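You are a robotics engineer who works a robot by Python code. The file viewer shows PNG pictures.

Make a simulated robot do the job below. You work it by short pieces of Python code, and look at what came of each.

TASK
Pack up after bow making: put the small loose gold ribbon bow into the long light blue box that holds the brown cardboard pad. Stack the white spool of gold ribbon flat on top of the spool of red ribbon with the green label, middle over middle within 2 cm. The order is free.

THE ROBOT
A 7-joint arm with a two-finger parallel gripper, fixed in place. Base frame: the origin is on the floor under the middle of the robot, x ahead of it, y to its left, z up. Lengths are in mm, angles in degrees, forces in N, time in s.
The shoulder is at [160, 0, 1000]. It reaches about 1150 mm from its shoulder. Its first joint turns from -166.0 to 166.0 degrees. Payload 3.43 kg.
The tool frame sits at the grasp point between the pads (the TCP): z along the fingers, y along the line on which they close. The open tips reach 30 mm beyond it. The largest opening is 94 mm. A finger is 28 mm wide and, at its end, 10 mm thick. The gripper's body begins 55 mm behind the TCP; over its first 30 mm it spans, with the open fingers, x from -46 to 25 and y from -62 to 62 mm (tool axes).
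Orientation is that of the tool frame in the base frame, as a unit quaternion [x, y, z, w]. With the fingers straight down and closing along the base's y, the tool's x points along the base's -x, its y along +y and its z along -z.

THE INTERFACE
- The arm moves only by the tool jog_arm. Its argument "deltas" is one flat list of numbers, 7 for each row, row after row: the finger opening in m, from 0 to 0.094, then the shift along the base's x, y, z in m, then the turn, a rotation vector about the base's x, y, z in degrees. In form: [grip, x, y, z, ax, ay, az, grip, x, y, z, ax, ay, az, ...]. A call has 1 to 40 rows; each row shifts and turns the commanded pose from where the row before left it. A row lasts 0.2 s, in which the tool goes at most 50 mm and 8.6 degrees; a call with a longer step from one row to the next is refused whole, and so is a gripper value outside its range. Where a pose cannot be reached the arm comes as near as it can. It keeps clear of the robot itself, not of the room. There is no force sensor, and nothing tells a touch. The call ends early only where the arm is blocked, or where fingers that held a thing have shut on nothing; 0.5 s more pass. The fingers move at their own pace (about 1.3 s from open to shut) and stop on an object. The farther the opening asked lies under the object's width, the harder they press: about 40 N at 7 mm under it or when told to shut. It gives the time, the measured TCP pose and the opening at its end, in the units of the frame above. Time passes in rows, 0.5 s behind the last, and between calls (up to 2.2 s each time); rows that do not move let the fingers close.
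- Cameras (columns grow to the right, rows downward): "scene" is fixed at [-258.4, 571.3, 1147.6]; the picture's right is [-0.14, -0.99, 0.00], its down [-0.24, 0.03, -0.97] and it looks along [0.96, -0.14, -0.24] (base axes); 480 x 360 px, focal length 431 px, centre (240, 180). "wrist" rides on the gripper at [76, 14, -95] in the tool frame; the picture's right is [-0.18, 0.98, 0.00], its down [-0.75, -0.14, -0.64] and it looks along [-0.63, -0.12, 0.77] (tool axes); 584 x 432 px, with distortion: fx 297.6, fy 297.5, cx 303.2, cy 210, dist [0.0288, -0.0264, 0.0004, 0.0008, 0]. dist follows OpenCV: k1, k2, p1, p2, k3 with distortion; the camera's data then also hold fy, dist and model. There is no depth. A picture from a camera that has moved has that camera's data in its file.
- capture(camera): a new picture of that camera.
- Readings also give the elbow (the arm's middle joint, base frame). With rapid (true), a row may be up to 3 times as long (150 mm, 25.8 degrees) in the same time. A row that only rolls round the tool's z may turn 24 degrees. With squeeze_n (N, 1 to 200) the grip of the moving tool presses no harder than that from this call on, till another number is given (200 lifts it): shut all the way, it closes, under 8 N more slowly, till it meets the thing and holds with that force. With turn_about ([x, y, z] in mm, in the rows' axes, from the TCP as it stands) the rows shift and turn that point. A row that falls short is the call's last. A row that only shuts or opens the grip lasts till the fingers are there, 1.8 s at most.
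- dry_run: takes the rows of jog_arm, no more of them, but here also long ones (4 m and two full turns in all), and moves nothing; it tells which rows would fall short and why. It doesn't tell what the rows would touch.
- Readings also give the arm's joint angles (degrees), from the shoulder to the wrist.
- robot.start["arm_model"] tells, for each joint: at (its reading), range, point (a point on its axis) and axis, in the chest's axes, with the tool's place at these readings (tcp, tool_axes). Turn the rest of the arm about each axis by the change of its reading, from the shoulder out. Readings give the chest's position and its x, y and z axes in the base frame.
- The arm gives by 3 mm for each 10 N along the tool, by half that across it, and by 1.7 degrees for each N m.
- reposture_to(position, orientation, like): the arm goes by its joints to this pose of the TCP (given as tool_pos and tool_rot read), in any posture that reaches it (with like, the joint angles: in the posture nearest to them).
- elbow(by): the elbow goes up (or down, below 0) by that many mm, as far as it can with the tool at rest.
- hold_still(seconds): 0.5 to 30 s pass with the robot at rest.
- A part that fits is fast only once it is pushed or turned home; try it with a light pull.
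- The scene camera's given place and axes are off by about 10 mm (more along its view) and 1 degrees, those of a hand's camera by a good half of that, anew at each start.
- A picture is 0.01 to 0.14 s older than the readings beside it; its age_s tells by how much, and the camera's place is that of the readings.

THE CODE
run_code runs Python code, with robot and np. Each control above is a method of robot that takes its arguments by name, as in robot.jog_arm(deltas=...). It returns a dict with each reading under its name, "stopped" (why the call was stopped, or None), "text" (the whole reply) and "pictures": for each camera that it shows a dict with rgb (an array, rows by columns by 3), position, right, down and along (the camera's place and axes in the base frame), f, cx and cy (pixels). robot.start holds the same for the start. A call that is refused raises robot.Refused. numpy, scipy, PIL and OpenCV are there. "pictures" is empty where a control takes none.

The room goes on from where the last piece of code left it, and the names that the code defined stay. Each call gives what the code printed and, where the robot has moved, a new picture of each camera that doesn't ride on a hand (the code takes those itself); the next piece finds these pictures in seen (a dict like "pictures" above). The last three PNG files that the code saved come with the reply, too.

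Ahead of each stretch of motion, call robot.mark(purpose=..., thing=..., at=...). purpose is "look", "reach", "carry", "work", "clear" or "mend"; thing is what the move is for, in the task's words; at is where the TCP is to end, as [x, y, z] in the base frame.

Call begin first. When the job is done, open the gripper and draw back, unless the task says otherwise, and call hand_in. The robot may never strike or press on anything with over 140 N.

Request:
begin()

```text
The code runs in /workdir/runs/start0.
clock: 0.0
tool_pos: [534.9, 63.4, 1025.4]
tool_rot: [0.0, 1.0, 0.0, 0.0]
width: 93.7
joint angles: [-8.5, -2.1, 1.1, 134.7, 0.1, 47.4, 9.6]
elbow: [183.5, 3.0, 1501.5]
chest position: [159.0, -0.0, 998.3]
chest axes: [[1.0, 0.0, -0.0004], [0.0, 1.0, 0.0], [0.0004, 0.0, 1.0]]
at 0 s; pictures: scene
```

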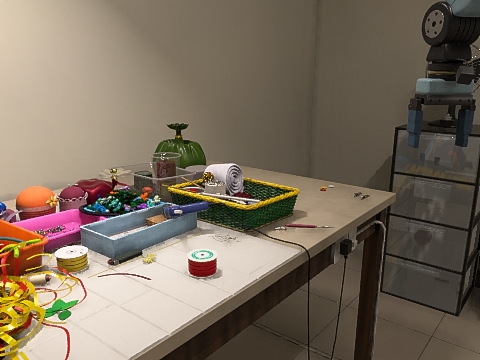

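```python
from PIL import Image
import cv2
print(robot.start.keys())
print(robot.start['arm_model'])
s=robot.capture(camera='scene'); w=robot.capture(camera='wrist')
S=s['pictures']['scene']; W=w['pictures']['wrist']
for p in (S,W): print({k:v for k,v in p.items() if k!='rgb'})
Image.fromarray(S['rgb']).resize((1440,1080),Image.LANCZOS).save('s.png')
Image.fromarray(S['rgb'][170:320,20:260]).resize((1440,900),Image.LANCZOS).save('s2.png')
Image.fromarray(W['rgb']).resize((1168,864),Image.LANCZOS).save('w.png')
```

```text
dict_keys(['stopped', 'text', 'clock', 'tool_pos', 'tool_rot', 'width', 'joint angles', 'elbow', 'chest position', 'chest axes', 'pictures', 'arm_model'])
{'at': [-8.5, -2.08, 1.11, 134.68, 0.05, 47.4, 9.57], 'range': [[-164.0, 164.0], [-84.0, 118.0], [-147.0, 147.0], [2.0, 147.0], [-164.0, 164.0], [-115.0, 115.0], [-172.0, 172.0]], 'point': [[-0.4, 0.0, -158.5], [-0.4, 0.0, 1.5], [-5.9, -0.8, 150.9], [23.7, 4.4, 501.0], [154.9, 26.6, 436.9], [373.1, 63.4, 233.6], [373.1, 63.4, 163.6]], 'axis': [[0.0004, 0.0, -1.0], [-0.1478, 0.989, 0.0], [-0.0363, -0.0054, 0.9993], [-0.1668, 0.986, -0.0008], [0.7261, 0.1223, -0.6766], [-0.1662, 0.9861, -0.0001], [0.0004, 0.0, -1.0]], 'slides': [False, False, False, False, False, False, False], 'tcp': [373.2, 63.3, 28.6], 'tool_axes': [[-1.0, 0.0, -0.0004], [0.0, 1.0, 0.0], [0.0004, 0.0, -1.0]]}
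{'position': array([-258.4,  571.3, 1147.6]), 'right': array([-0.1429, -0.9897,  0.    ]), 'down': array([-0.2395,  0.0346, -0.9703]), 'along': array([ 0.9603, -0.1387, -0.242 ]), 'f': 431.4, 'cx': 240.0, 'cy': 180.0, 'age_s': 0.039}
{'position': array([ 457.9,   77.7, 1118.7]), 'right': array([1.847e-01, 9.828e-01, 3.000e-04]), 'down': array([ 0.7546, -0.1421,  0.6406]), 'along': array([ 0.6296, -0.1181, -0.7679]), 'f': 297.6, 'cx': 303.2, 'cy': 210.0, 'fy': 297.5, 'dist': array([ 0.0288, -0.0264,  0.0004,  0.0008,  0.    ]), 'model': 'radial', 'age_s': 0.043}
at 0 s; pictures: s.png, s2.png, w.png
```

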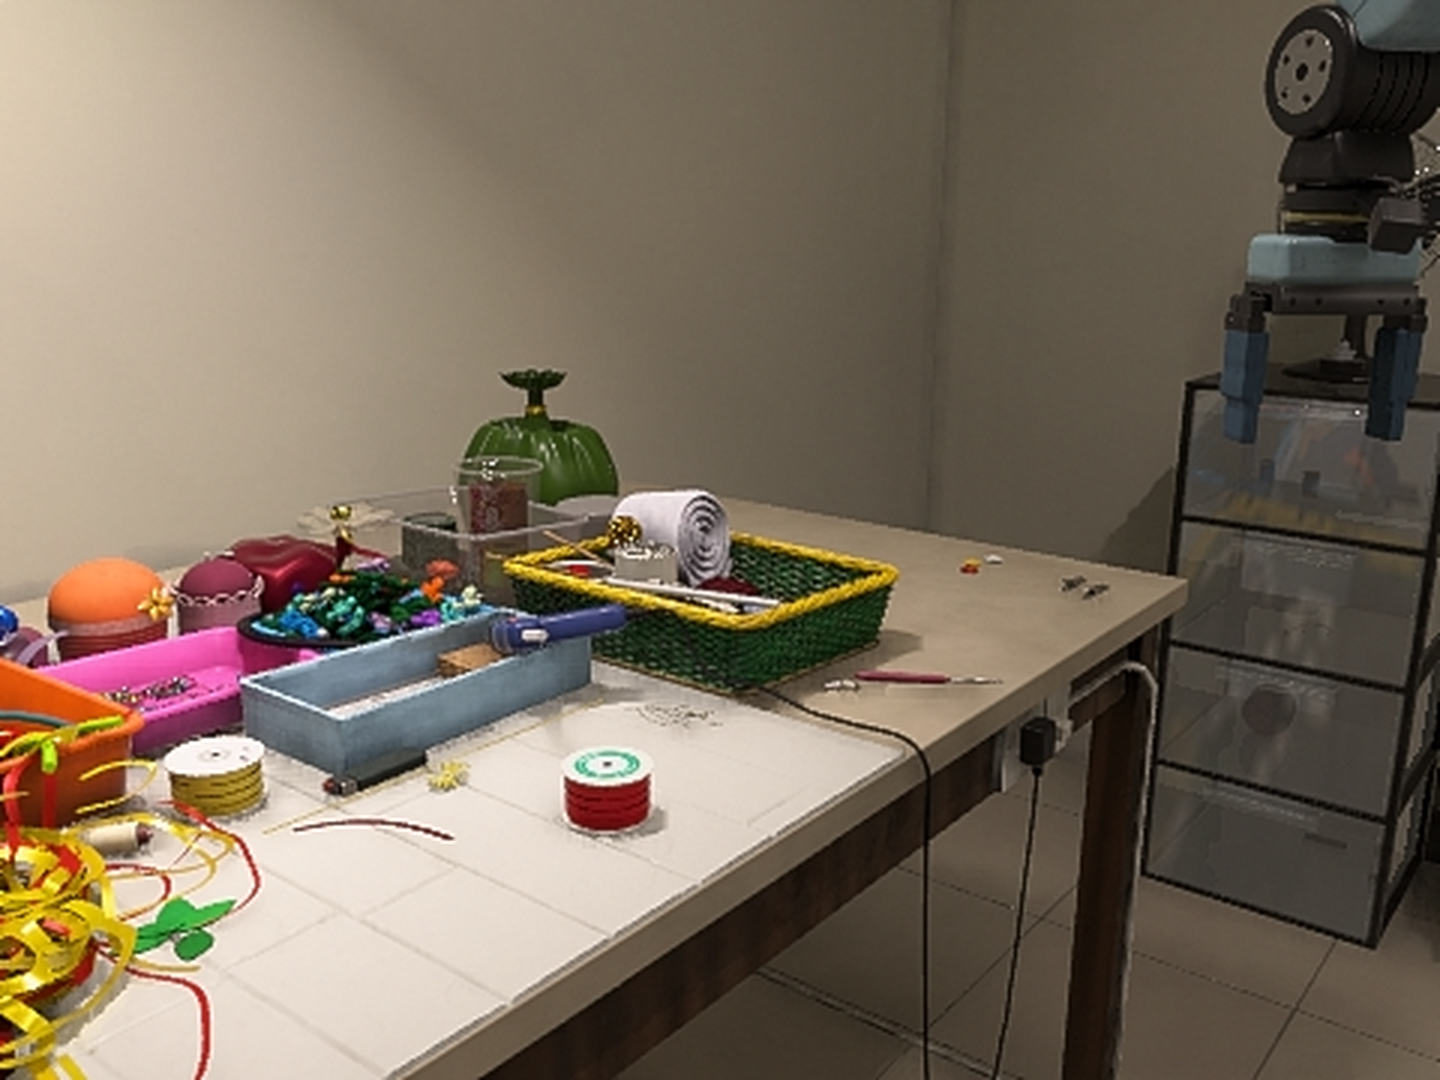

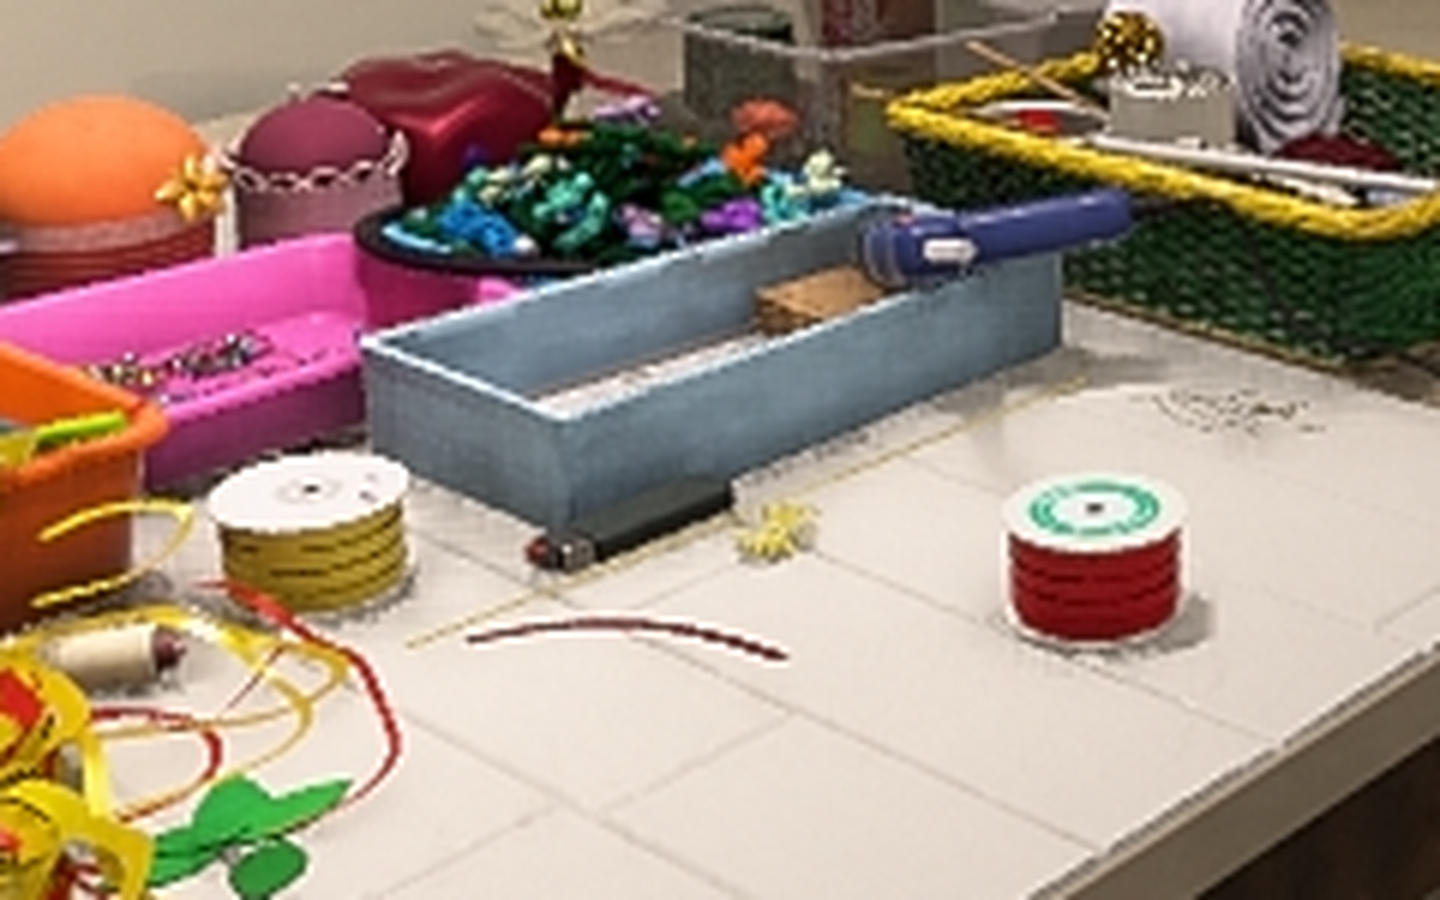

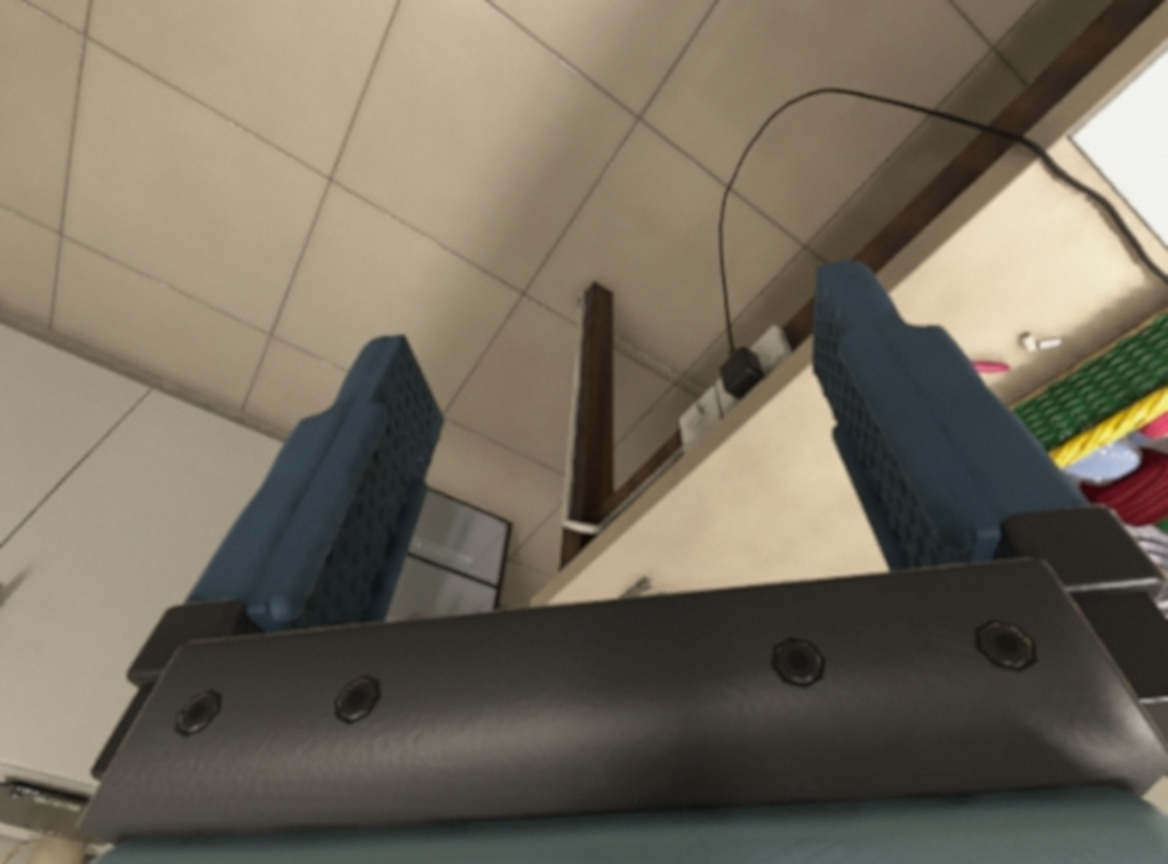

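```python
from scipy.spatial.transform import Rotation as R
def ray(p,u,v):
    if 'dist' in p:
        K=np.array([[p['f'],0,p['cx']],[0,p['fy'],p['cy']],[0,0,1.]])
        x,y=cv2.undistortPoints(np.array([[[u,v]]],float),K,np.array(p['dist']))[0,0]
    else: x,y=(u-p['cx'])/p['f'],(v-p['cy'])/p['f']
    d=p['along']+x*p['right']+y*p['down']
    return np.array(p['position']),d/np.linalg.norm(d)
def onz(p,u,v,z):
    o,d=ray(p,u,v); return o+d*(z-o[2])/d[2]
def tri(*obs):
    A=np.zeros((3,3));b=np.zeros(3);rs=[ray(*o) for o in obs]
    for o,d in rs:
        M=np.eye(3)-np.outer(d,d);A+=M;b+=M@o
    x=np.linalg.solve(A,b)
    return x.round(1),[round(float(np.linalg.norm(np.cross(x-o,d))),1) for o,d in rs]
def proj(p,X):
    X=np.atleast_2d(X)-p['position']
    c=np.stack([X@p['right'],X@p['down'],X@p['along']],1)
    if 'dist' in p:
        K=np.array([[p['f'],0,p['cx']],[0,p['fy'],p['cy']],[0,0,1.]])
        return cv2.projectPoints(c,np.zeros(3),np.zeros(3),K,np.array(p['dist']))[0][:,0]
    return c[:,:2]/c[:,2:]*p['f']+[p['cx'],p['cy']]
S0,W0=S,W
print(tri((S,917/3,744/3),(W,1069/2,137/2)))
print(tri((S,840/3,686/3),(W,1040/2,343/2)))
print(tri((S,858/3,677/3),(W,1008/2,367/2)))
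for z in (740,760,780,800):
    print(z,'bow',onz(S,149,259,z+5).round(),'red top',onz(S,202.5,254.7,z+38).round(),'gold top',onz(S,72,251.5,z+35).round(),'box corner',onz(S,114,259,z).round(),onz(S,197,228,z).round(),onz(S,82,246,z).round())
```

```text
(array([590.8, 304. , 775.6]), [0.4, 0.4])
(array([731.2, 327.7, 769.7]), [0.2, 0.2])
(array([746. , 309.1, 771.8]), [0.7, 0.7])
740 bow [650. 645. 745.] red top [581. 529. 778.] gold top [645. 805. 775.] box corner [672. 723. 740.] [846. 529. 740.] [760. 810. 740.]
760 bow [605. 641. 765.] red top [536. 532. 798.] gold top [596. 792. 795.] box corner [627. 716. 760.] [791. 531. 760.] [710. 799. 760.]
780 bow [559. 637. 785.] red top [490. 534. 818.] gold top [548. 780. 815.] box corner [581. 709. 780.] [737. 533. 780.] [660. 787. 780.]
800 bow [514. 634. 805.] red top [445. 536. 838.] gold top [499. 767. 835.] box corner [535. 701. 800.] [683. 535. 800.] [610. 775. 800.]
at 0 s; pictures: none, as the robot has not moved
```

```python
R0=R.from_quat([0,1,0,0])
def Ryaw(y): return R.from_euler('z',y,degrees=True)*R0
cmd={'p':np.array(robot.start['tool_pos'],float),'R':R.from_quat(robot.start['tool_rot']),'g':94.}
def plan(pts,Rg=None,g=None,vmax=42.,wmax=7.5,rot_span=(0,1),g_span=(0,1),blend=30.,nmin=3):
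    P=[cmd['p']]+[np.array(p,float) for p in pts]
    D=[P[0]]
    for i in range(1,len(P)-1):
        a,b,c=P[i-1],P[i],P[i+1]
        r1=min(blend,np.linalg.norm(b-a)/2);r2=min(blend,np.linalg.norm(c-b)/2)
        A=b+(a-b)/np.linalg.norm(a-b)*r1;C=b+(c-b)/np.linalg.norm(c-b)*r2
        for t in np.linspace(0,1,15): D.append((1-t)**2*A+2*t*(1-t)*b+t*t*C)
    D.append(P[-1]);D=np.array(D)
    L=np.r_[0,np.cumsum(np.linalg.norm(np.diff(D,axis=0),axis=1))]
    Rg=cmd['R'] if Rg is None else Rg; g=cmd['g'] if g is None else g
    rv=(Rg*cmd['R'].inv()).as_rotvec(degrees=True)
    for n in range(nmin,41):
        k=np.arange(n)+.5; ramp=min(3.,n/2)
        v=np.minimum(1,np.minimum(k,n-k)/ramp); s=np.r_[0,np.cumsum(v)]/v.sum()
        X=np.stack([np.interp(s*L[-1],L,D[:,j]) for j in range(3)],1)
        f=np.clip((s-rot_span[0])/(rot_span[1]-rot_span[0]),0,1)
        dX=np.diff(X,axis=0);dR=np.diff(f)[:,None]*rv
        if np.linalg.norm(dX,axis=1).max()<=vmax and np.linalg.norm(dR,axis=1).max()<=wmax: break
    G=np.where(s[1:]>=g_span[0],g,cmd['g'])
    return np.c_[G/1000,dX/1000,dR],(P[-1],Rg,g)
def show(r): print({k:r[k] for k in ('stopped','clock','tool_pos','tool_rot','width','joint angles','elbow')})
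def go(pts,Rg=None,g=None,kw={},**k):
    rows,end=plan(pts,Rg,g,**k)
    r=robot.jog_arm(deltas=[float(x) for x in rows.ravel()],**kw)
    cmd['p'],cmd['R'],cmd['g']=end
    if r['stopped']: print('STOPPED',r['text'])
    show(r); return r
def dry(pts,Rg=None,g=None,**k):
    rows,end=plan(pts,Rg,g,**k); print(len(rows),robot.dry_run(deltas=[float(x) for x in rows.ravel()])['text'])
def wr(name='w.png'):
    W=robot.capture(camera='wrist')['pictures']['wrist']
    Image.fromarray(W['rgb']).resize((1460,1080),Image.LANCZOS).save(name); return W
def crop(p,x0,y0,x1,y1,k,name):
    Image.fromarray(p['rgb'][y0:y1,x0:x1]).resize(((x1-x0)*k,(y1-y0)*k),Image.BICUBIC).save(name)
tgt=[560,620,925]
dry([tgt],Ryaw(42),55)
robot.mark(purpose='reach',thing='small loose gold ribbon bow',at=tgt)
r=go([tgt],Ryaw(42),55,g_span=(.4,1))
W1=wr()
```

```text
17 every row is in reach
{'stopped': None, 'clock': 4.5, 'tool_pos': [558.0, 619.5, 926.0], 'tool_rot': [-0.357, 0.934, 0.001, 0.0], 'width': 55.2, 'joint angles': [-44.8, 41.1, 19.3, 85.9, -15.1, 55.5, 26.3], 'elbow': [404.8, 260.6, 1349.2]}
at 4 s; pictures: scene, w.png
```

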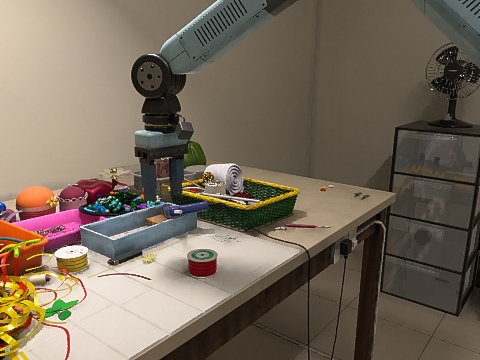

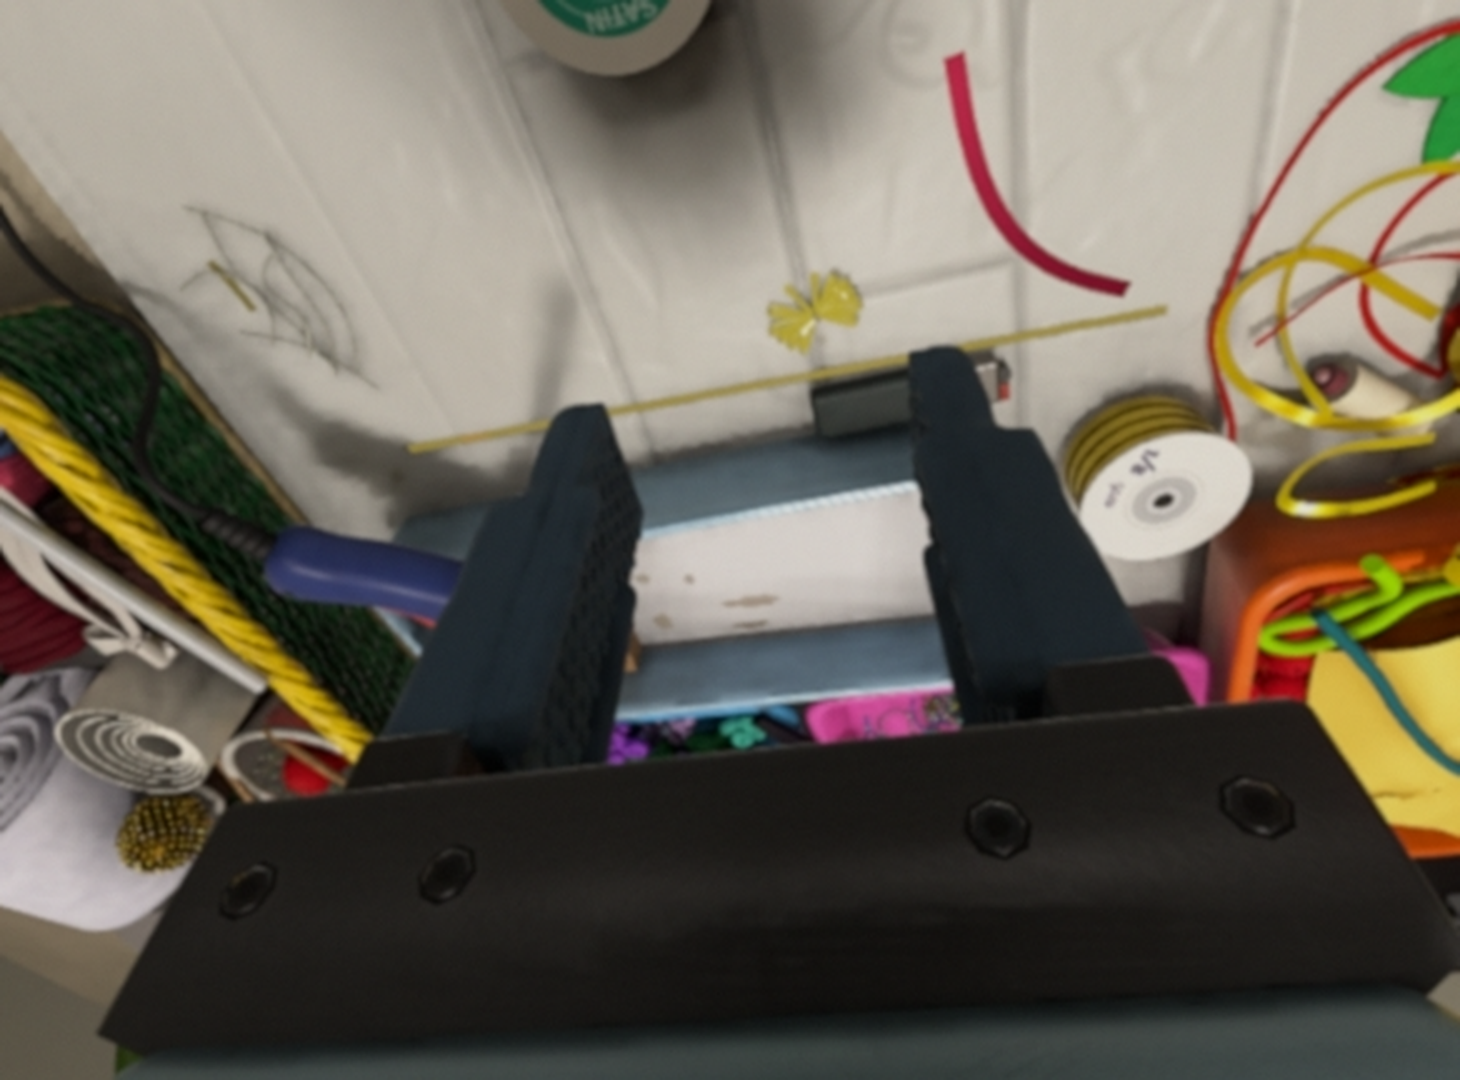

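```python
S1=seen['scene']
print({k:v for k,v in W1.items() if k!='rgb'})
def w25(u,v): return ((u+.5)/2.5-.5,(v+.5)/2.5-.5)
def s6(u,v): return (20+(u+.5)/6-.5,170+(v+.5)/6-.5)
F={'bow':((776,532),(815,311)),'goldhole':((312,489),(1163,500)),'redstripA':((470,639),(1128,290)),'redstripB':((786,657),(955,56)),
'stickA':((408,645),(1166,310)),'stickB':((1088,380),(409,449)),'threadtip':((176,652),(1325,378))}
for k,(a,b) in F.items(): print(k,tri((S0,*s6(*a)),(W1,*w25(*b))))
crop(W1,295,95,360,160,16,'b.png')
crop(S0,125,240,175,275,24,'b2.png')
crop(S1,120,120,210,220,10,'b3.png')
```

```text
{'position': array([ 491.9,  577.3, 1019.5]), 'right': array([-0.5192,  0.8547,  0.0017]), 'down': array([0.6558, 0.3971, 0.6421]), 'along': array([ 0.5482,  0.3346, -0.7665]), 'f': 297.6, 'cx': 303.2, 'cy': 210.0, 'fy': 297.5, 'dist': array([ 0.0288, -0.0264,  0.0004,  0.0008,  0.    ]), 'model': 'radial', 'age_s': 0.023}
bow (array([570.6, 642.9, 783.3]), [4.9, 4.9])
goldhole (array([556.4, 782.8, 812.4]), [0.1, 0.1])
redstripA (array([512.9, 731. , 778.8]), [2.6, 2.6])
redstripB (array([491.9, 636.1, 776. ]), [5.4, 5.4])
stickA (array([511.3, 748.6, 778.4]), [1.8, 1.8])
stickB (array([702.1, 536.1, 778.9]), [10.4, 10.4])
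threadtip (array([499. , 812.1, 786.2]), [0.6, 0.6])
at 4 s; pictures: b.png, b2.png, b3.png
```

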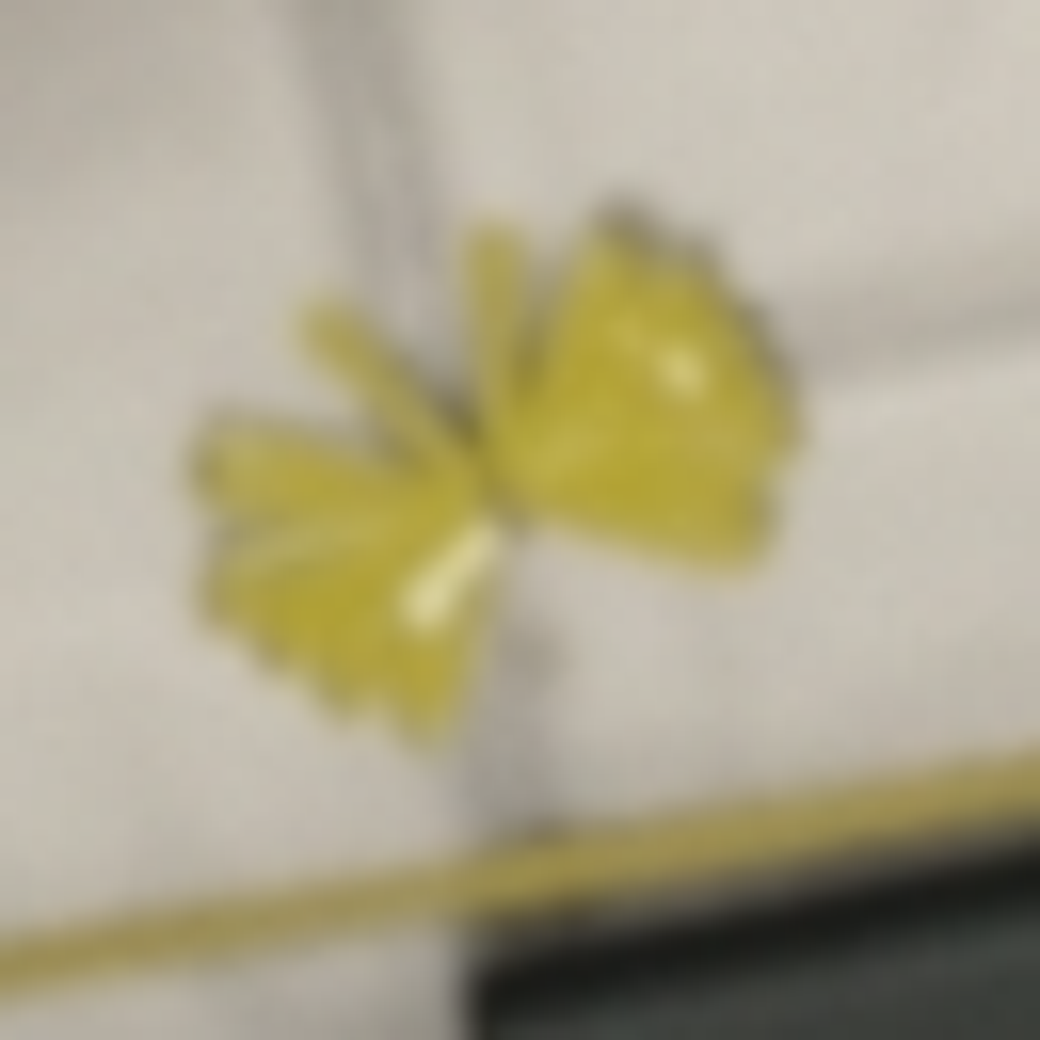

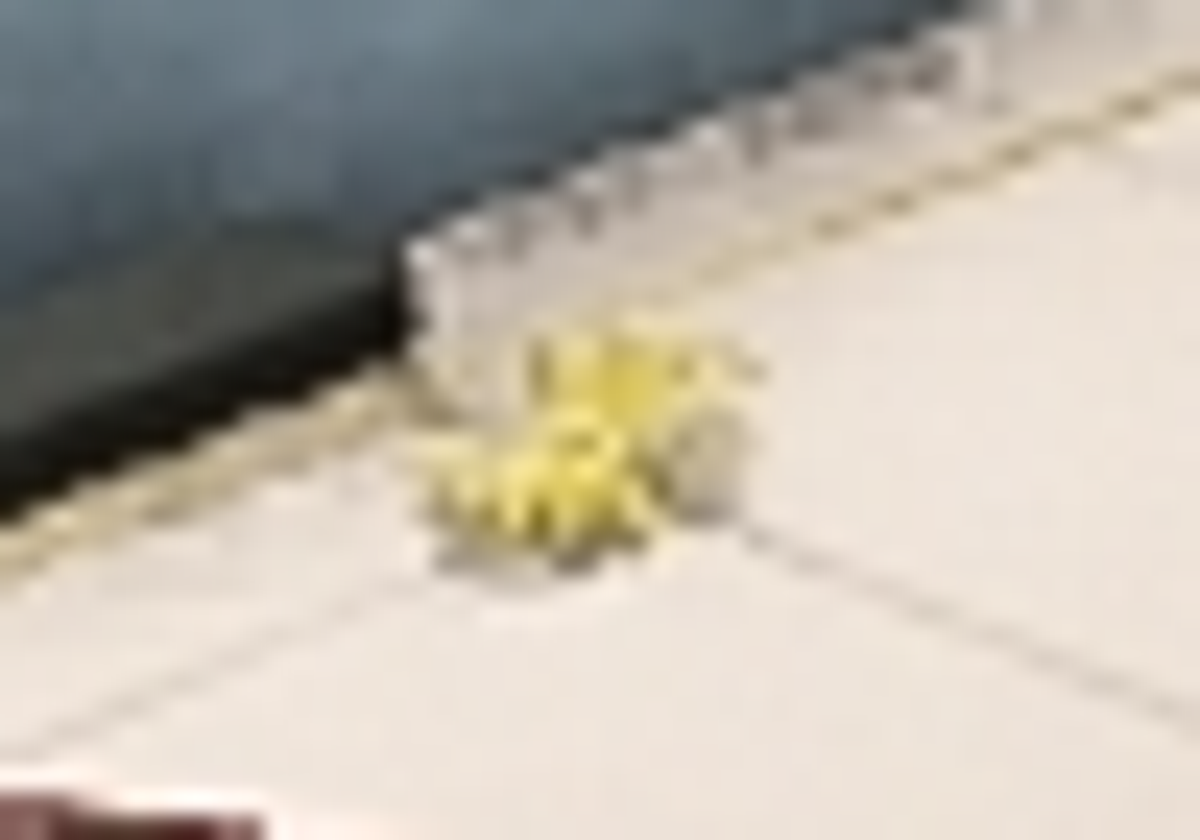

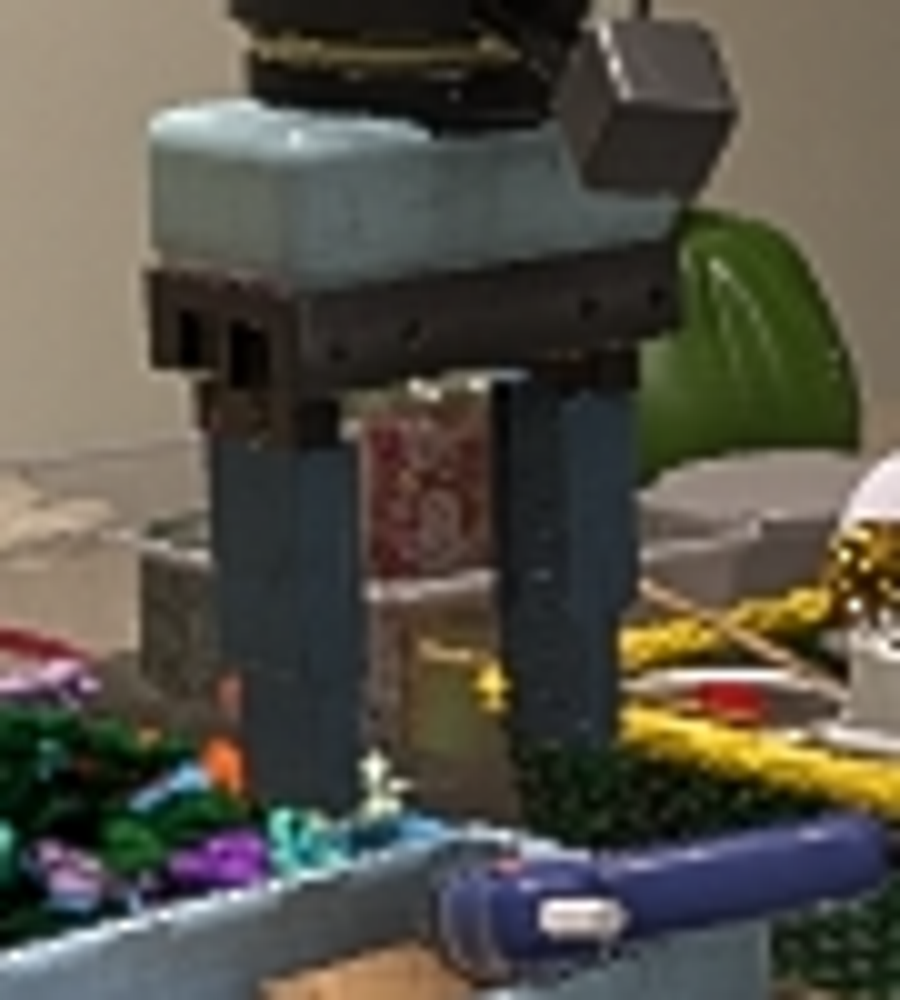

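```python
def pose(r): return np.array(r['tool_pos'],float),R.from_quat(r['tool_rot'])
T0=pose(robot.start); T1=pose(robot.capture(camera='wrist'))
print(T1[0],T1[1].as_quat())
def fingers(T,w,hw=14):
    out=[]
    for s in (-1,1):
        out.append(T[0]+T[1].apply([[hw,s*w/2,30],[hw,s*(w/2+10),30],[-hw,s*(w/2+10),30],[-hw,s*w/2,30]]))
    return out
def overlay(p,polys,box,k,name,gamma=1.):
    x0,y0,x1,y1=box
    a=(255*(p['rgb'][y0:y1,x0:x1]/255.)**gamma).astype(np.uint8)
    im=np.array(Image.fromarray(a).resize(((x1-x0)*k,(y1-y0)*k),Image.BICUBIC))
    for P in polys:
        uv=((proj(p,P)-[x0,y0]+.5)*k-.5).round().astype(np.int32)
        cv2.polylines(im,[uv],True,(255,0,0),1,cv2.LINE_AA)
    if name: Image.fromarray(im).save(name)
    return im
a=overlay(W1,fingers(T1,55.2),(180,120,450,260),5,None,.6)
b=overlay(W0,fingers(T0,93.7),(180,120,450,260),5,None,.6)
Image.fromarray(np.vstack([a,b])).save('o1.png')
overlay(S1,fingers(T1,55.2),(130,150,200,215),16,'o2.png',.6)
overlay(S0,fingers(T0,93.7),(400,95,480,160),16,'o3.png',.6)
for T,Wp in((T0,W0),(T1,W1)):
    print(T[1].inv().apply(Wp['position']-T[0]),T[1].inv().apply([Wp['right'],Wp['down'],Wp['along']]))
```

```text
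Traceback (most recent call last):
  File "code5", line 3, in <module>
    T0=pose(robot.start); T1=pose(robot.capture(camera='wrist'))
                             ~~~~^^^^^^^^^^^^^^^^^^^^^^^^^^^^^^^
  File "code5", line 2, in pose
    def pose(r): return np.array(r['tool_pos'],float),R.from_quat(r['tool_rot'])
                                 ~^^^^^^^^^^^^
KeyError: 'tool_pos'
at 4 s; pictures: none, as the robot has not moved
```

```python
T0=pose(robot.start); T1=pose(r)
print(T1[0],T1[1].as_quat())
def fingers(T,w,hw=14):
    out=[]
    for s in (-1,1):
        out.append(T[0]+T[1].apply([[hw,s*w/2,30],[hw,s*(w/2+10),30],[-hw,s*(w/2+10),30],[-hw,s*w/2,30]]))
    return out
def overlay(p,polys,box,k,name,gamma=1.):
    x0,y0,x1,y1=box
    a=(255*(p['rgb'][y0:y1,x0:x1]/255.)**gamma).astype(np.uint8)
    im=np.array(Image.fromarray(a).resize(((x1-x0)*k,(y1-y0)*k),Image.BICUBIC))
    for P in polys:
        uv=((proj(p,P)-[x0,y0]+.5)*k-.5).round().astype(np.int32)
        cv2.polylines(im,[uv],True,(255,0,0),1,cv2.LINE_AA)
    if name: Image.fromarray(im).save(name)
    return im
a=overlay(W1,fingers(T1,55.2),(170,120,450,240),5,None,.6)
b=overlay(W0,fingers(T0,93.7),(170,120,450,240),5,None,.6)
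Image.fromarray(np.vstack([a,b])).save('o1.png')
overlay(S1,fingers(T1,55.2),(130,150,200,215),16,'o2.png',.6)
overlay(S0,fingers(T0,93.7),(400,95,480,160),16,'o3.png',.6)
for T,Wp in((T0,W0),(T1,W1)):
    print(T[1].inv().apply(Wp['position']-T[0]),T[1].inv().apply([Wp['right'],Wp['down'],Wp['along']]))
```

```text
[558.  619.5 926. ] [-0.35703463  0.93409061  0.0010001   0.        ]
[ 77.   14.3 -93.3] [[-1.847e-01  9.828e-01 -3.000e-04]
 [-7.546e-01 -1.421e-01 -6.406e-01]
 [-6.296e-01 -1.181e-01  7.679e-01]]
[ 77.32882879  12.82261599 -93.5314533 ] [[-1.83259450e-01  9.83107076e-01  2.67673529e-04]
 [-7.53931848e-01 -1.40362896e-01 -6.41825121e-01]
 [-6.31070422e-01 -1.17790549e-01  7.66732130e-01]]
at 4 s; pictures: o1.png, o2.png, o3.png
```

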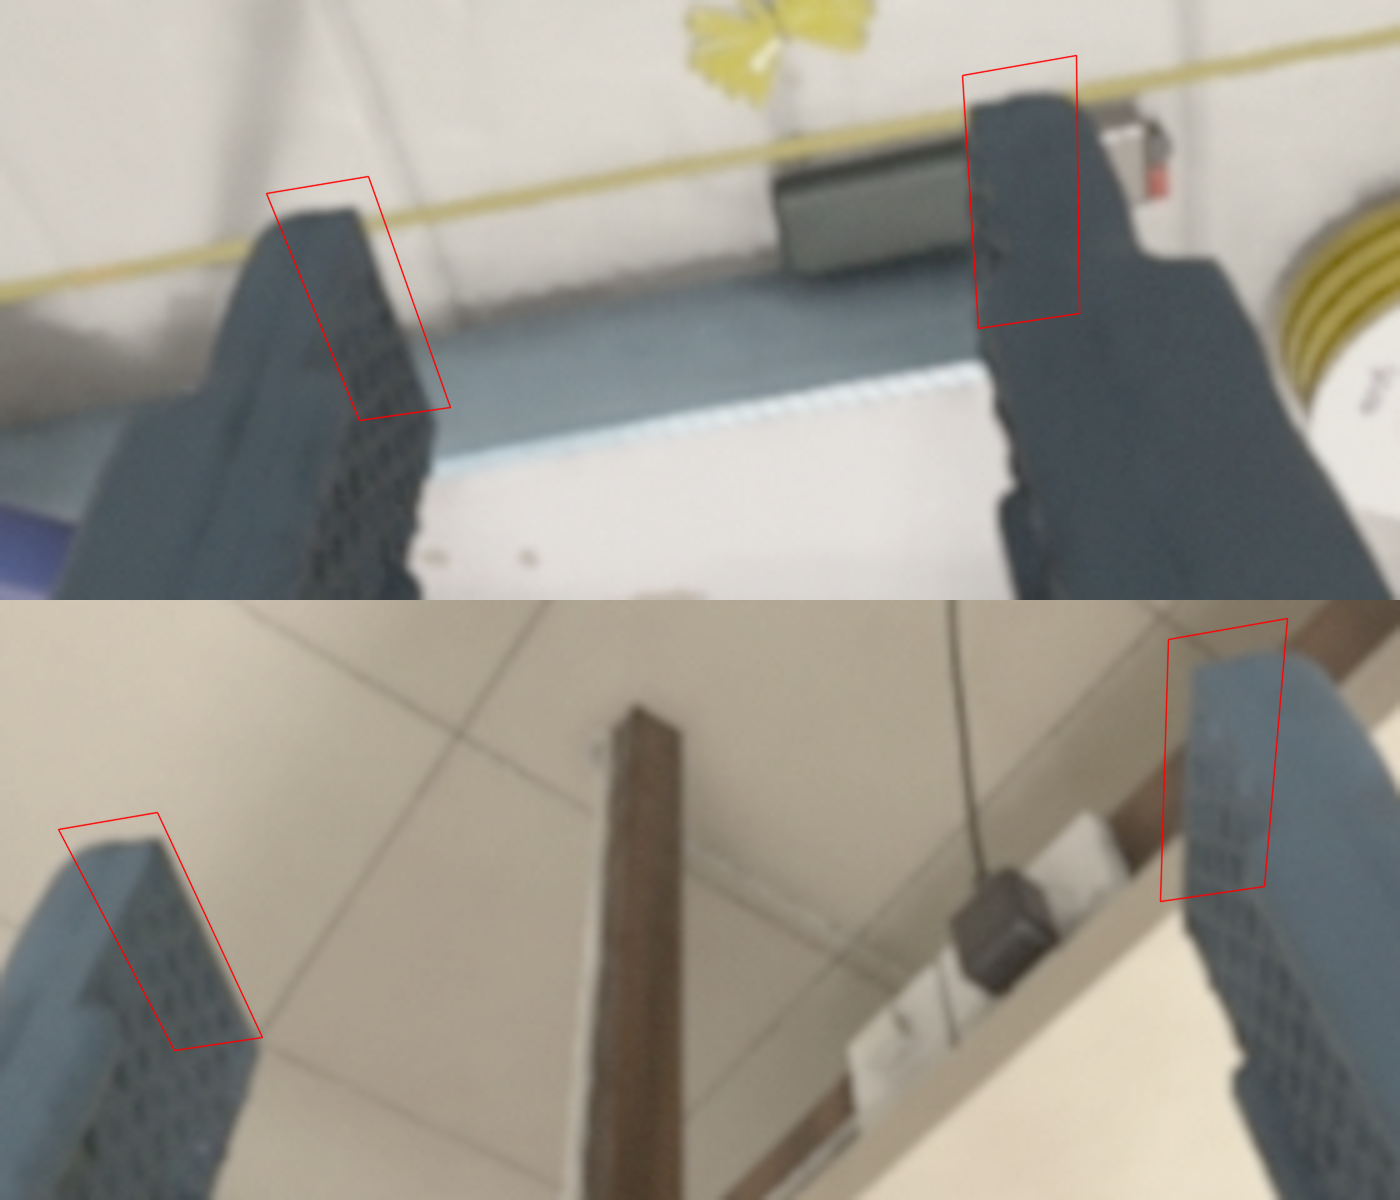

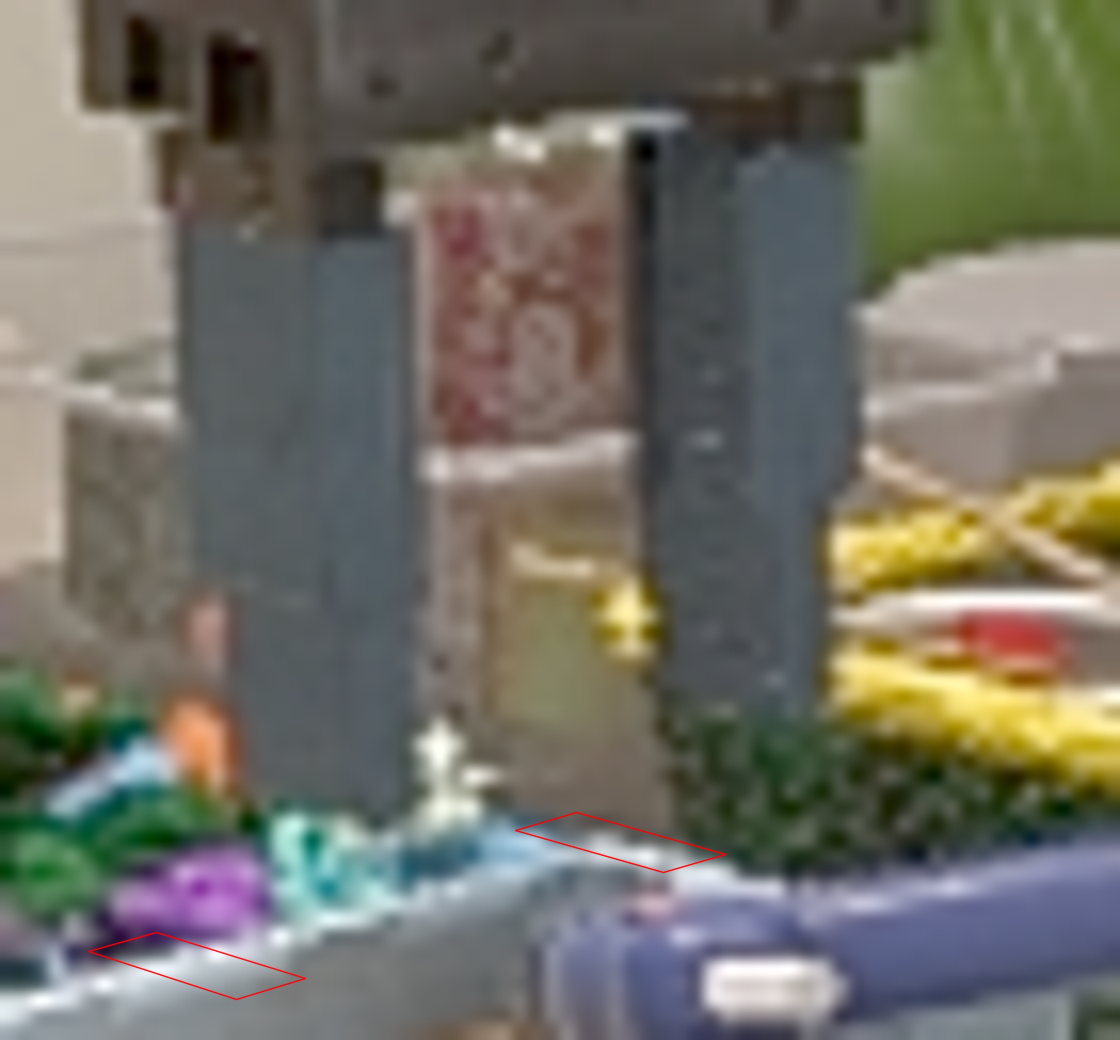

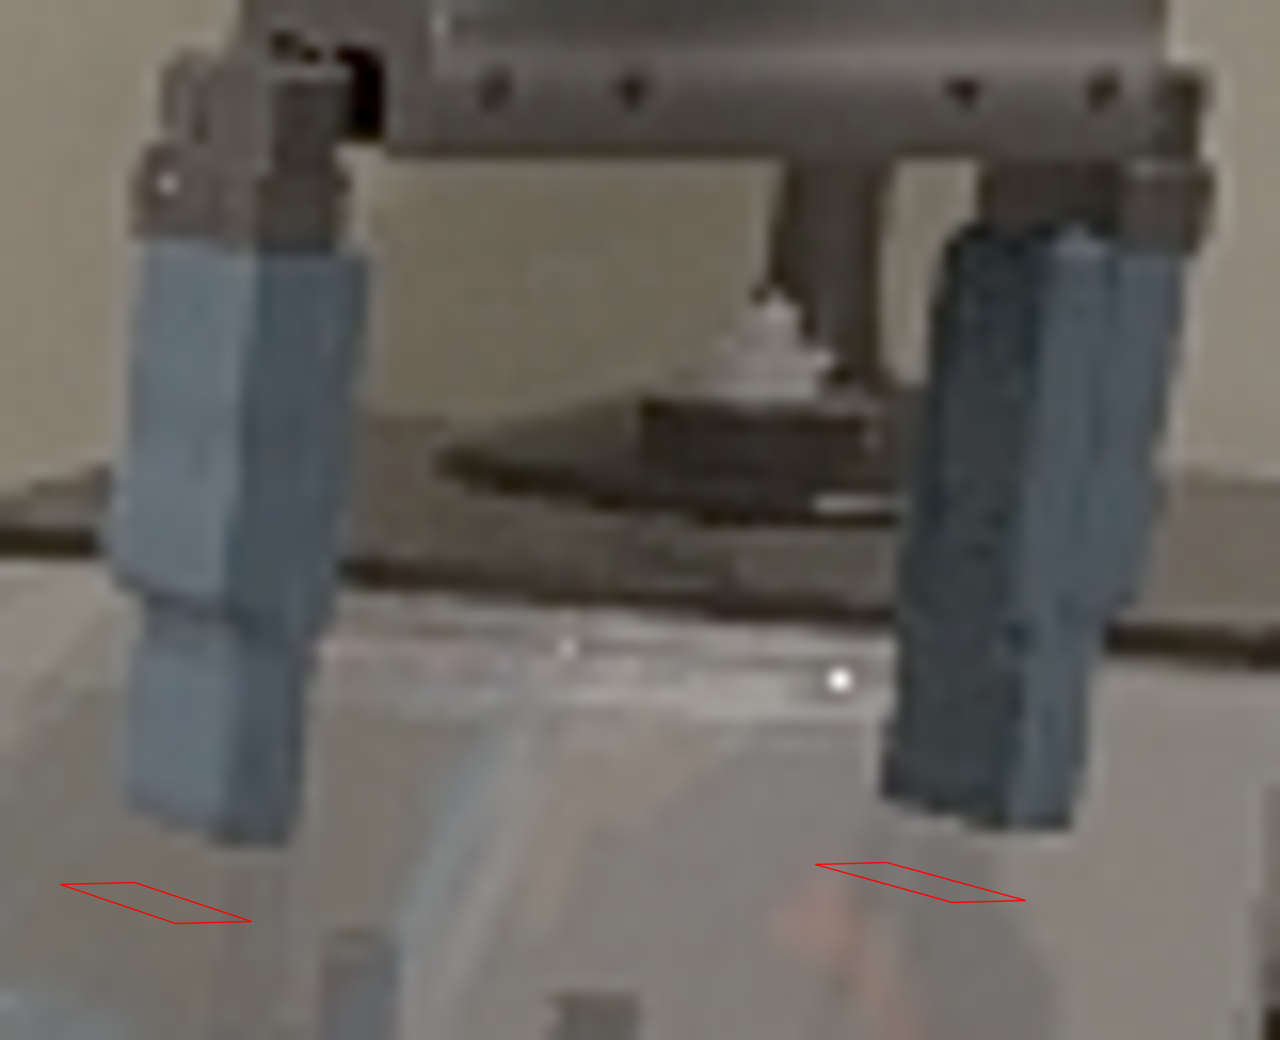

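```python
from scipy.optimize import least_squares
def px(o,k,u,v): return (o[0]+(u+.5)/k-.5,o[1]+(v+.5)/k-.5)
camT_p=T0[1].inv().apply(W0['position']-T0[0]); camT_R=T0[1].inv()*R.from_matrix(np.array([W0['right'],W0['down'],W0['along']]).T)
def camR(p): return R.from_matrix(np.array([p['right'],p['down'],p['along']]).T)
def corr(p,c):
    Rc=camR(p); M=(Rc*R.from_rotvec(c[3:],degrees=True)).as_matrix()
    q=dict(p); q['position']=p['position']+Rc.apply(c[:3]); q['right'],q['down'],q['along']=M.T; return q
# tool-fixed observations: (pic, T, width, name, uv, sigma)
TO=[]
for n,uv in {'in-n':(355,209),'in-f':(436,424),'in+n':(972,105),'in+f':(981,350)}.items(): TO.append((W1,T1,55.2,n,px((170,120),5,*uv),2))
for n,uv in {'in-n':(160,238),'in-f':(260,448),'in+n':(1193,65),'in+f':(1186,325)}.items(): TO.append((W0,T0,93.7,n,px((170,120),5,*uv),2))
for n,uv in {'ou+f':(128,805),'ou+n':(222,843),'in+n':(291,843),'in-f':(882,795),'in-n':(1003,828),'ou-n':(1070,828),'s0':(495,92),'s1':(630,91),'s2':(962,91),'s3':(1102,90)}.items(): TO.append((S0,T0,93.7,n,px((400,95),16,*uv),.6))
for n,uv in {'ou+f':(238,795),'in+n':(405,825)}.items(): TO.append((S1,T1,55.2,n,px((130,150),16,*uv),1.2))
for n,uv in {'s0':(338,351),'s1':(411,331),'s2':(588,306),'s3':(657,296)}.items(): TO.append((S1,T1,55.2,n,px((120,120),10,*uv),.6))
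for n,uv in {'s0':(1256,806),'s1':(997,827),'s2':(447,872),'s3':(248,890)}.items():
    TO.append((W1,T1,55.2,n,w25(*uv),4)); TO.append((W0,T0,93.7,n,w25(*uv),4))
# world points: name -> (on table?, [(pic,uv,sigma)])
WP={k:(k.startswith(('redstrip','stick')),[(S0,s6(*a),.8),(W1,w25(*b),.8)]) for k,(a,b) in F.items()}
WP['mat']=(True,[(S0,px((0,0),3,917,744),1.5),(W0,px((0,0),2,1069,137),1)])
WP['bit']=(False,[(S0,px((0,0),3,840,686),1),(W0,px((0,0),2,1040,343),1.5)])
WP['hook']=(False,[(S0,px((0,0),3,858,677),1),(W0,px((0,0),2,1008,367),1)])
def BA():
    names=list(WP)
    X0=np.array([tri(*[(p,*uv) for p,uv,s in WP[n][1]])[0] for n in names])
    def res(x):
        cs,cw=x[:6],x[6:12]; hw,dw,sx,sz,a,b,zt=x[12:19]; X=x[19:].reshape(-1,3)
        out=list(cs/[8,8,12,.8,.8,.8])+list(cw/[4,4,6,.5,.5,.5])+[(hw-13)/1.,dw/1.5,(sx-24)/3,(sz+63)/5]
        cache={}
        def C(p):
            if id(p) not in cache: cache[id(p)]=corr(p,cw if 'dist' in p else cs)
            return cache[id(p)]
        for p,T,w,n,uv,s in TO:
            if n[0]=='s': q=[sx,[a,b,-b,-a][int(n[1])],sz]
            else: q=[hw if n[3]=='n' else -hw,(1 if n[2]=='+' else -1)*(w/2+dw+(9 if n[:2]=='ou' else 0)),30]
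            out+=list((proj(C(p),T[0]+T[1].apply(q))[0]-uv)/s)
        for n,Xi in zip(names,X):
            if WP[n][0]: out.append((Xi[2]-zt)/.7)
            for p,uv,s in WP[n][1]: out+=list((proj(C(p),Xi)[0]-uv)/s)
        return np.array(out)
    f=least_squares(res,np.r_[np.zeros(12),13,0,24,-63,35,20,765,X0.ravel()],loss='soft_l1',f_scale=1.5)
    sd=np.sqrt(np.diag(np.linalg.inv(f.jac.T@f.jac)))
    np.set_printoptions(suppress=True,precision=2,linewidth=150)
    print('scene',f.x[:6],'wrist',f.x[6:12],sd[6:12],'\nmisc',f.x[12:19],sd[12:19],'rms',np.sqrt((f.fun**2).mean()),'max',abs(f.fun).max())
    X=dict(zip(names,f.x[19:].reshape(-1,3)))
    for (n,v),s in zip(X.items(),sd[19:].reshape(-1,3)): print(n,v,s)
    return f.x[:6],f.x[6:12],f.x[18],X
cs,cw,zt,X=BA()
```

```text
scene [ -3.56  10.04 -18.64  -0.36  -0.57  -0.75] wrist [ 0.78 -2.01  0.51  0.09 -0.44 -0.27] [0.63 0.79 0.97 0.31 0.28 0.25] 
misc [ 13.23   1.07  23.76 -63.45  39.53  21.71 751.43] [0.37 0.37 0.81 0.62 0.6  0.47 1.87] rms 0.49609881798487554 max 1.553495411179095
bow [580.   653.91 754.18] [1.73 1.17 2.77]
goldhole [563.65 804.95 784.77] [1.83 2.11 2.29]
redstripA [515.1  747.63 751.42] [1.46 1.39 1.91]
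redstripB [491.68 645.4  751.37] [1.15 0.89 1.89]
stickA [513.15 765.93 751.34] [1.52 1.5  1.91]
stickB [723.52 540.42 751.39] [2.88 1.4  1.99]
threadtip [499.47 833.29 759.88] [1.74 2.   2.17]
mat [596.36 314.44 751.65] [2.31 2.02 1.97]
bit [742.05 336.92 748.08] [4.16 2.28 3.27]
hook [758.06 317.9  750.22] [3.98 2.24 3.27]
at 4 s; pictures: none, as the robot has not moved
```

```python
def topview(p,z,x0,x1,y0,y1,k,name,polys=(),step=20,gamma=1.):
    xs=np.arange(x0,x1,1/k);ys=np.arange(y1,y0,-1/k)
    XX,YY=np.meshgrid(xs,ys);P=np.c_[XX.ravel(),YY.ravel(),np.full(XX.size,z)]
    Q=P-p['position'];c=np.stack([Q@p['right'],Q@p['down'],Q@p['along']],1);a=c[:,0]/c[:,2];b=c[:,1]/c[:,2]
    if 'dist' in p:
        k1,k2,p1,p2,_=p['dist'];r2=np.minimum(a*a+b*b,2.2);f=1+k1*r2+k2*r2*r2
        a,b=a*f+2*p1*a*b+p2*(r2+2*a*a),b*f+p1*(r2+2*b*b)+2*p2*a*b
    u=(a*p['f']+p['cx']).reshape(XX.shape).astype(np.float32);v=(b*p.get('fy',p['f'])+p['cy']).reshape(XX.shape).astype(np.float32)
    im=cv2.remap((255*(p['rgb']/255.)**gamma).astype(np.uint8),u,v,cv2.INTER_CUBIC)
    ov=im.copy()
    for x in range(int(np.ceil(x0/step)*step),x1,step):
        cv2.line(ov,(int((x-x0)*k),0),(int((x-x0)*k),im.shape[0]),(0,0,255),1);
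    for y in range(int(np.ceil(y0/step)*step),y1,step):
        cv2.line(ov,(0,int((y1-y)*k)),(im.shape[1],int((y1-y)*k)),(0,0,255),1)
    im=cv2.addWeighted(im,.75,ov,.25,0)
    for x in range(int(np.ceil(x0/step)*step),x1,step): cv2.putText(im,str(x),(int((x-x0)*k)+2,14),0,.5,(0,160,255),1)
    for y in range(int(np.ceil(y0/step)*step),y1,step): cv2.putText(im,str(y),(2,int((y1-y)*k)-2),0,.5,(0,160,255),1)
    for Pn in polys:
        Pn=np.array(Pn);cv2.polylines(im,[np.c_[(Pn[:,0]-x0)*k,(y1-Pn[:,1])*k].round().astype(np.int32)],True,(255,0,0),1,cv2.LINE_AA)
    Image.fromarray(im).save(name)
Wc=corr(W1,cw);Sc=corr(S0,cs)
topview(Wc,755,520,650,590,720,8,'t1.png',step=10)
# box
def height(p,bot,top,z):
    B=onz(p,*bot,z);o,d=ray(p,*top);t=np.linalg.norm((B-o)[:2])/np.linalg.norm(d[:2]);return B,o+t*d
print(height(Sc,s6(1061,345),s6(1061,245),751.4))
print(height(Sc,s6(372,455),s6(362,343),751.4))
for z in (795,800,805):
    print(z,[onz(Sc,*s6(*q),z)[:2] for q in ((560,421),(362,343),(875,198),(1062,245))],[onz(Wc,*w25(*q),z)[:2] for q in ((645,535),(912,484),(620,716),(945,688))])
box=[onz(Sc,*s6(*q),800) for q in ((560,421),(362,343),(875,198),(1062,245))]
topview(Wc,800,440,860,480,940,2.5,'t2.png',[box])
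print('red',height(Sc,s6(1097,652),s6(1095,552),751.4),onz(Sc,*s6(1095,508),790))
```

```text
(array([764.09, 549.04, 751.4 ]), array([764.07, 548.38, 796.12]))
(array([673.08, 811.83, 751.4 ]), array([673.05, 811.92, 796.45]))
795 [array([590.93, 727.82]), array([677.04, 812.9 ]), array([842.07, 628.46]), array([767.41, 547.86])] [array([677.97, 636.53]), array([603.35, 710.37]), array([791.5 , 677.33]), array([689.94, 799.37])]
800 [array([578.42, 725.66]), array([663.29, 809.52]), array([825.94, 627.73]), array([752.36, 548.29])] [array([673.77, 635.2 ]), array([600.82, 707.38]), array([784.74, 675.09]), array([685.46, 794.39])]
805 [array([565.91, 723.5 ]), array([649.54, 806.13]), array([809.82, 627.  ]), array([737.31, 548.72])] [array([669.56, 633.87]), array([598.29, 704.4 ]), array([777.99, 672.85]), array([680.99, 789.4 ])]
red (array([483.53, 546.8 , 751.4 ]), array([483.54, 547.04, 786.3 ])) [509.03 545.83 790.  ]
at 4 s; pictures: t1.png, t2.png
```

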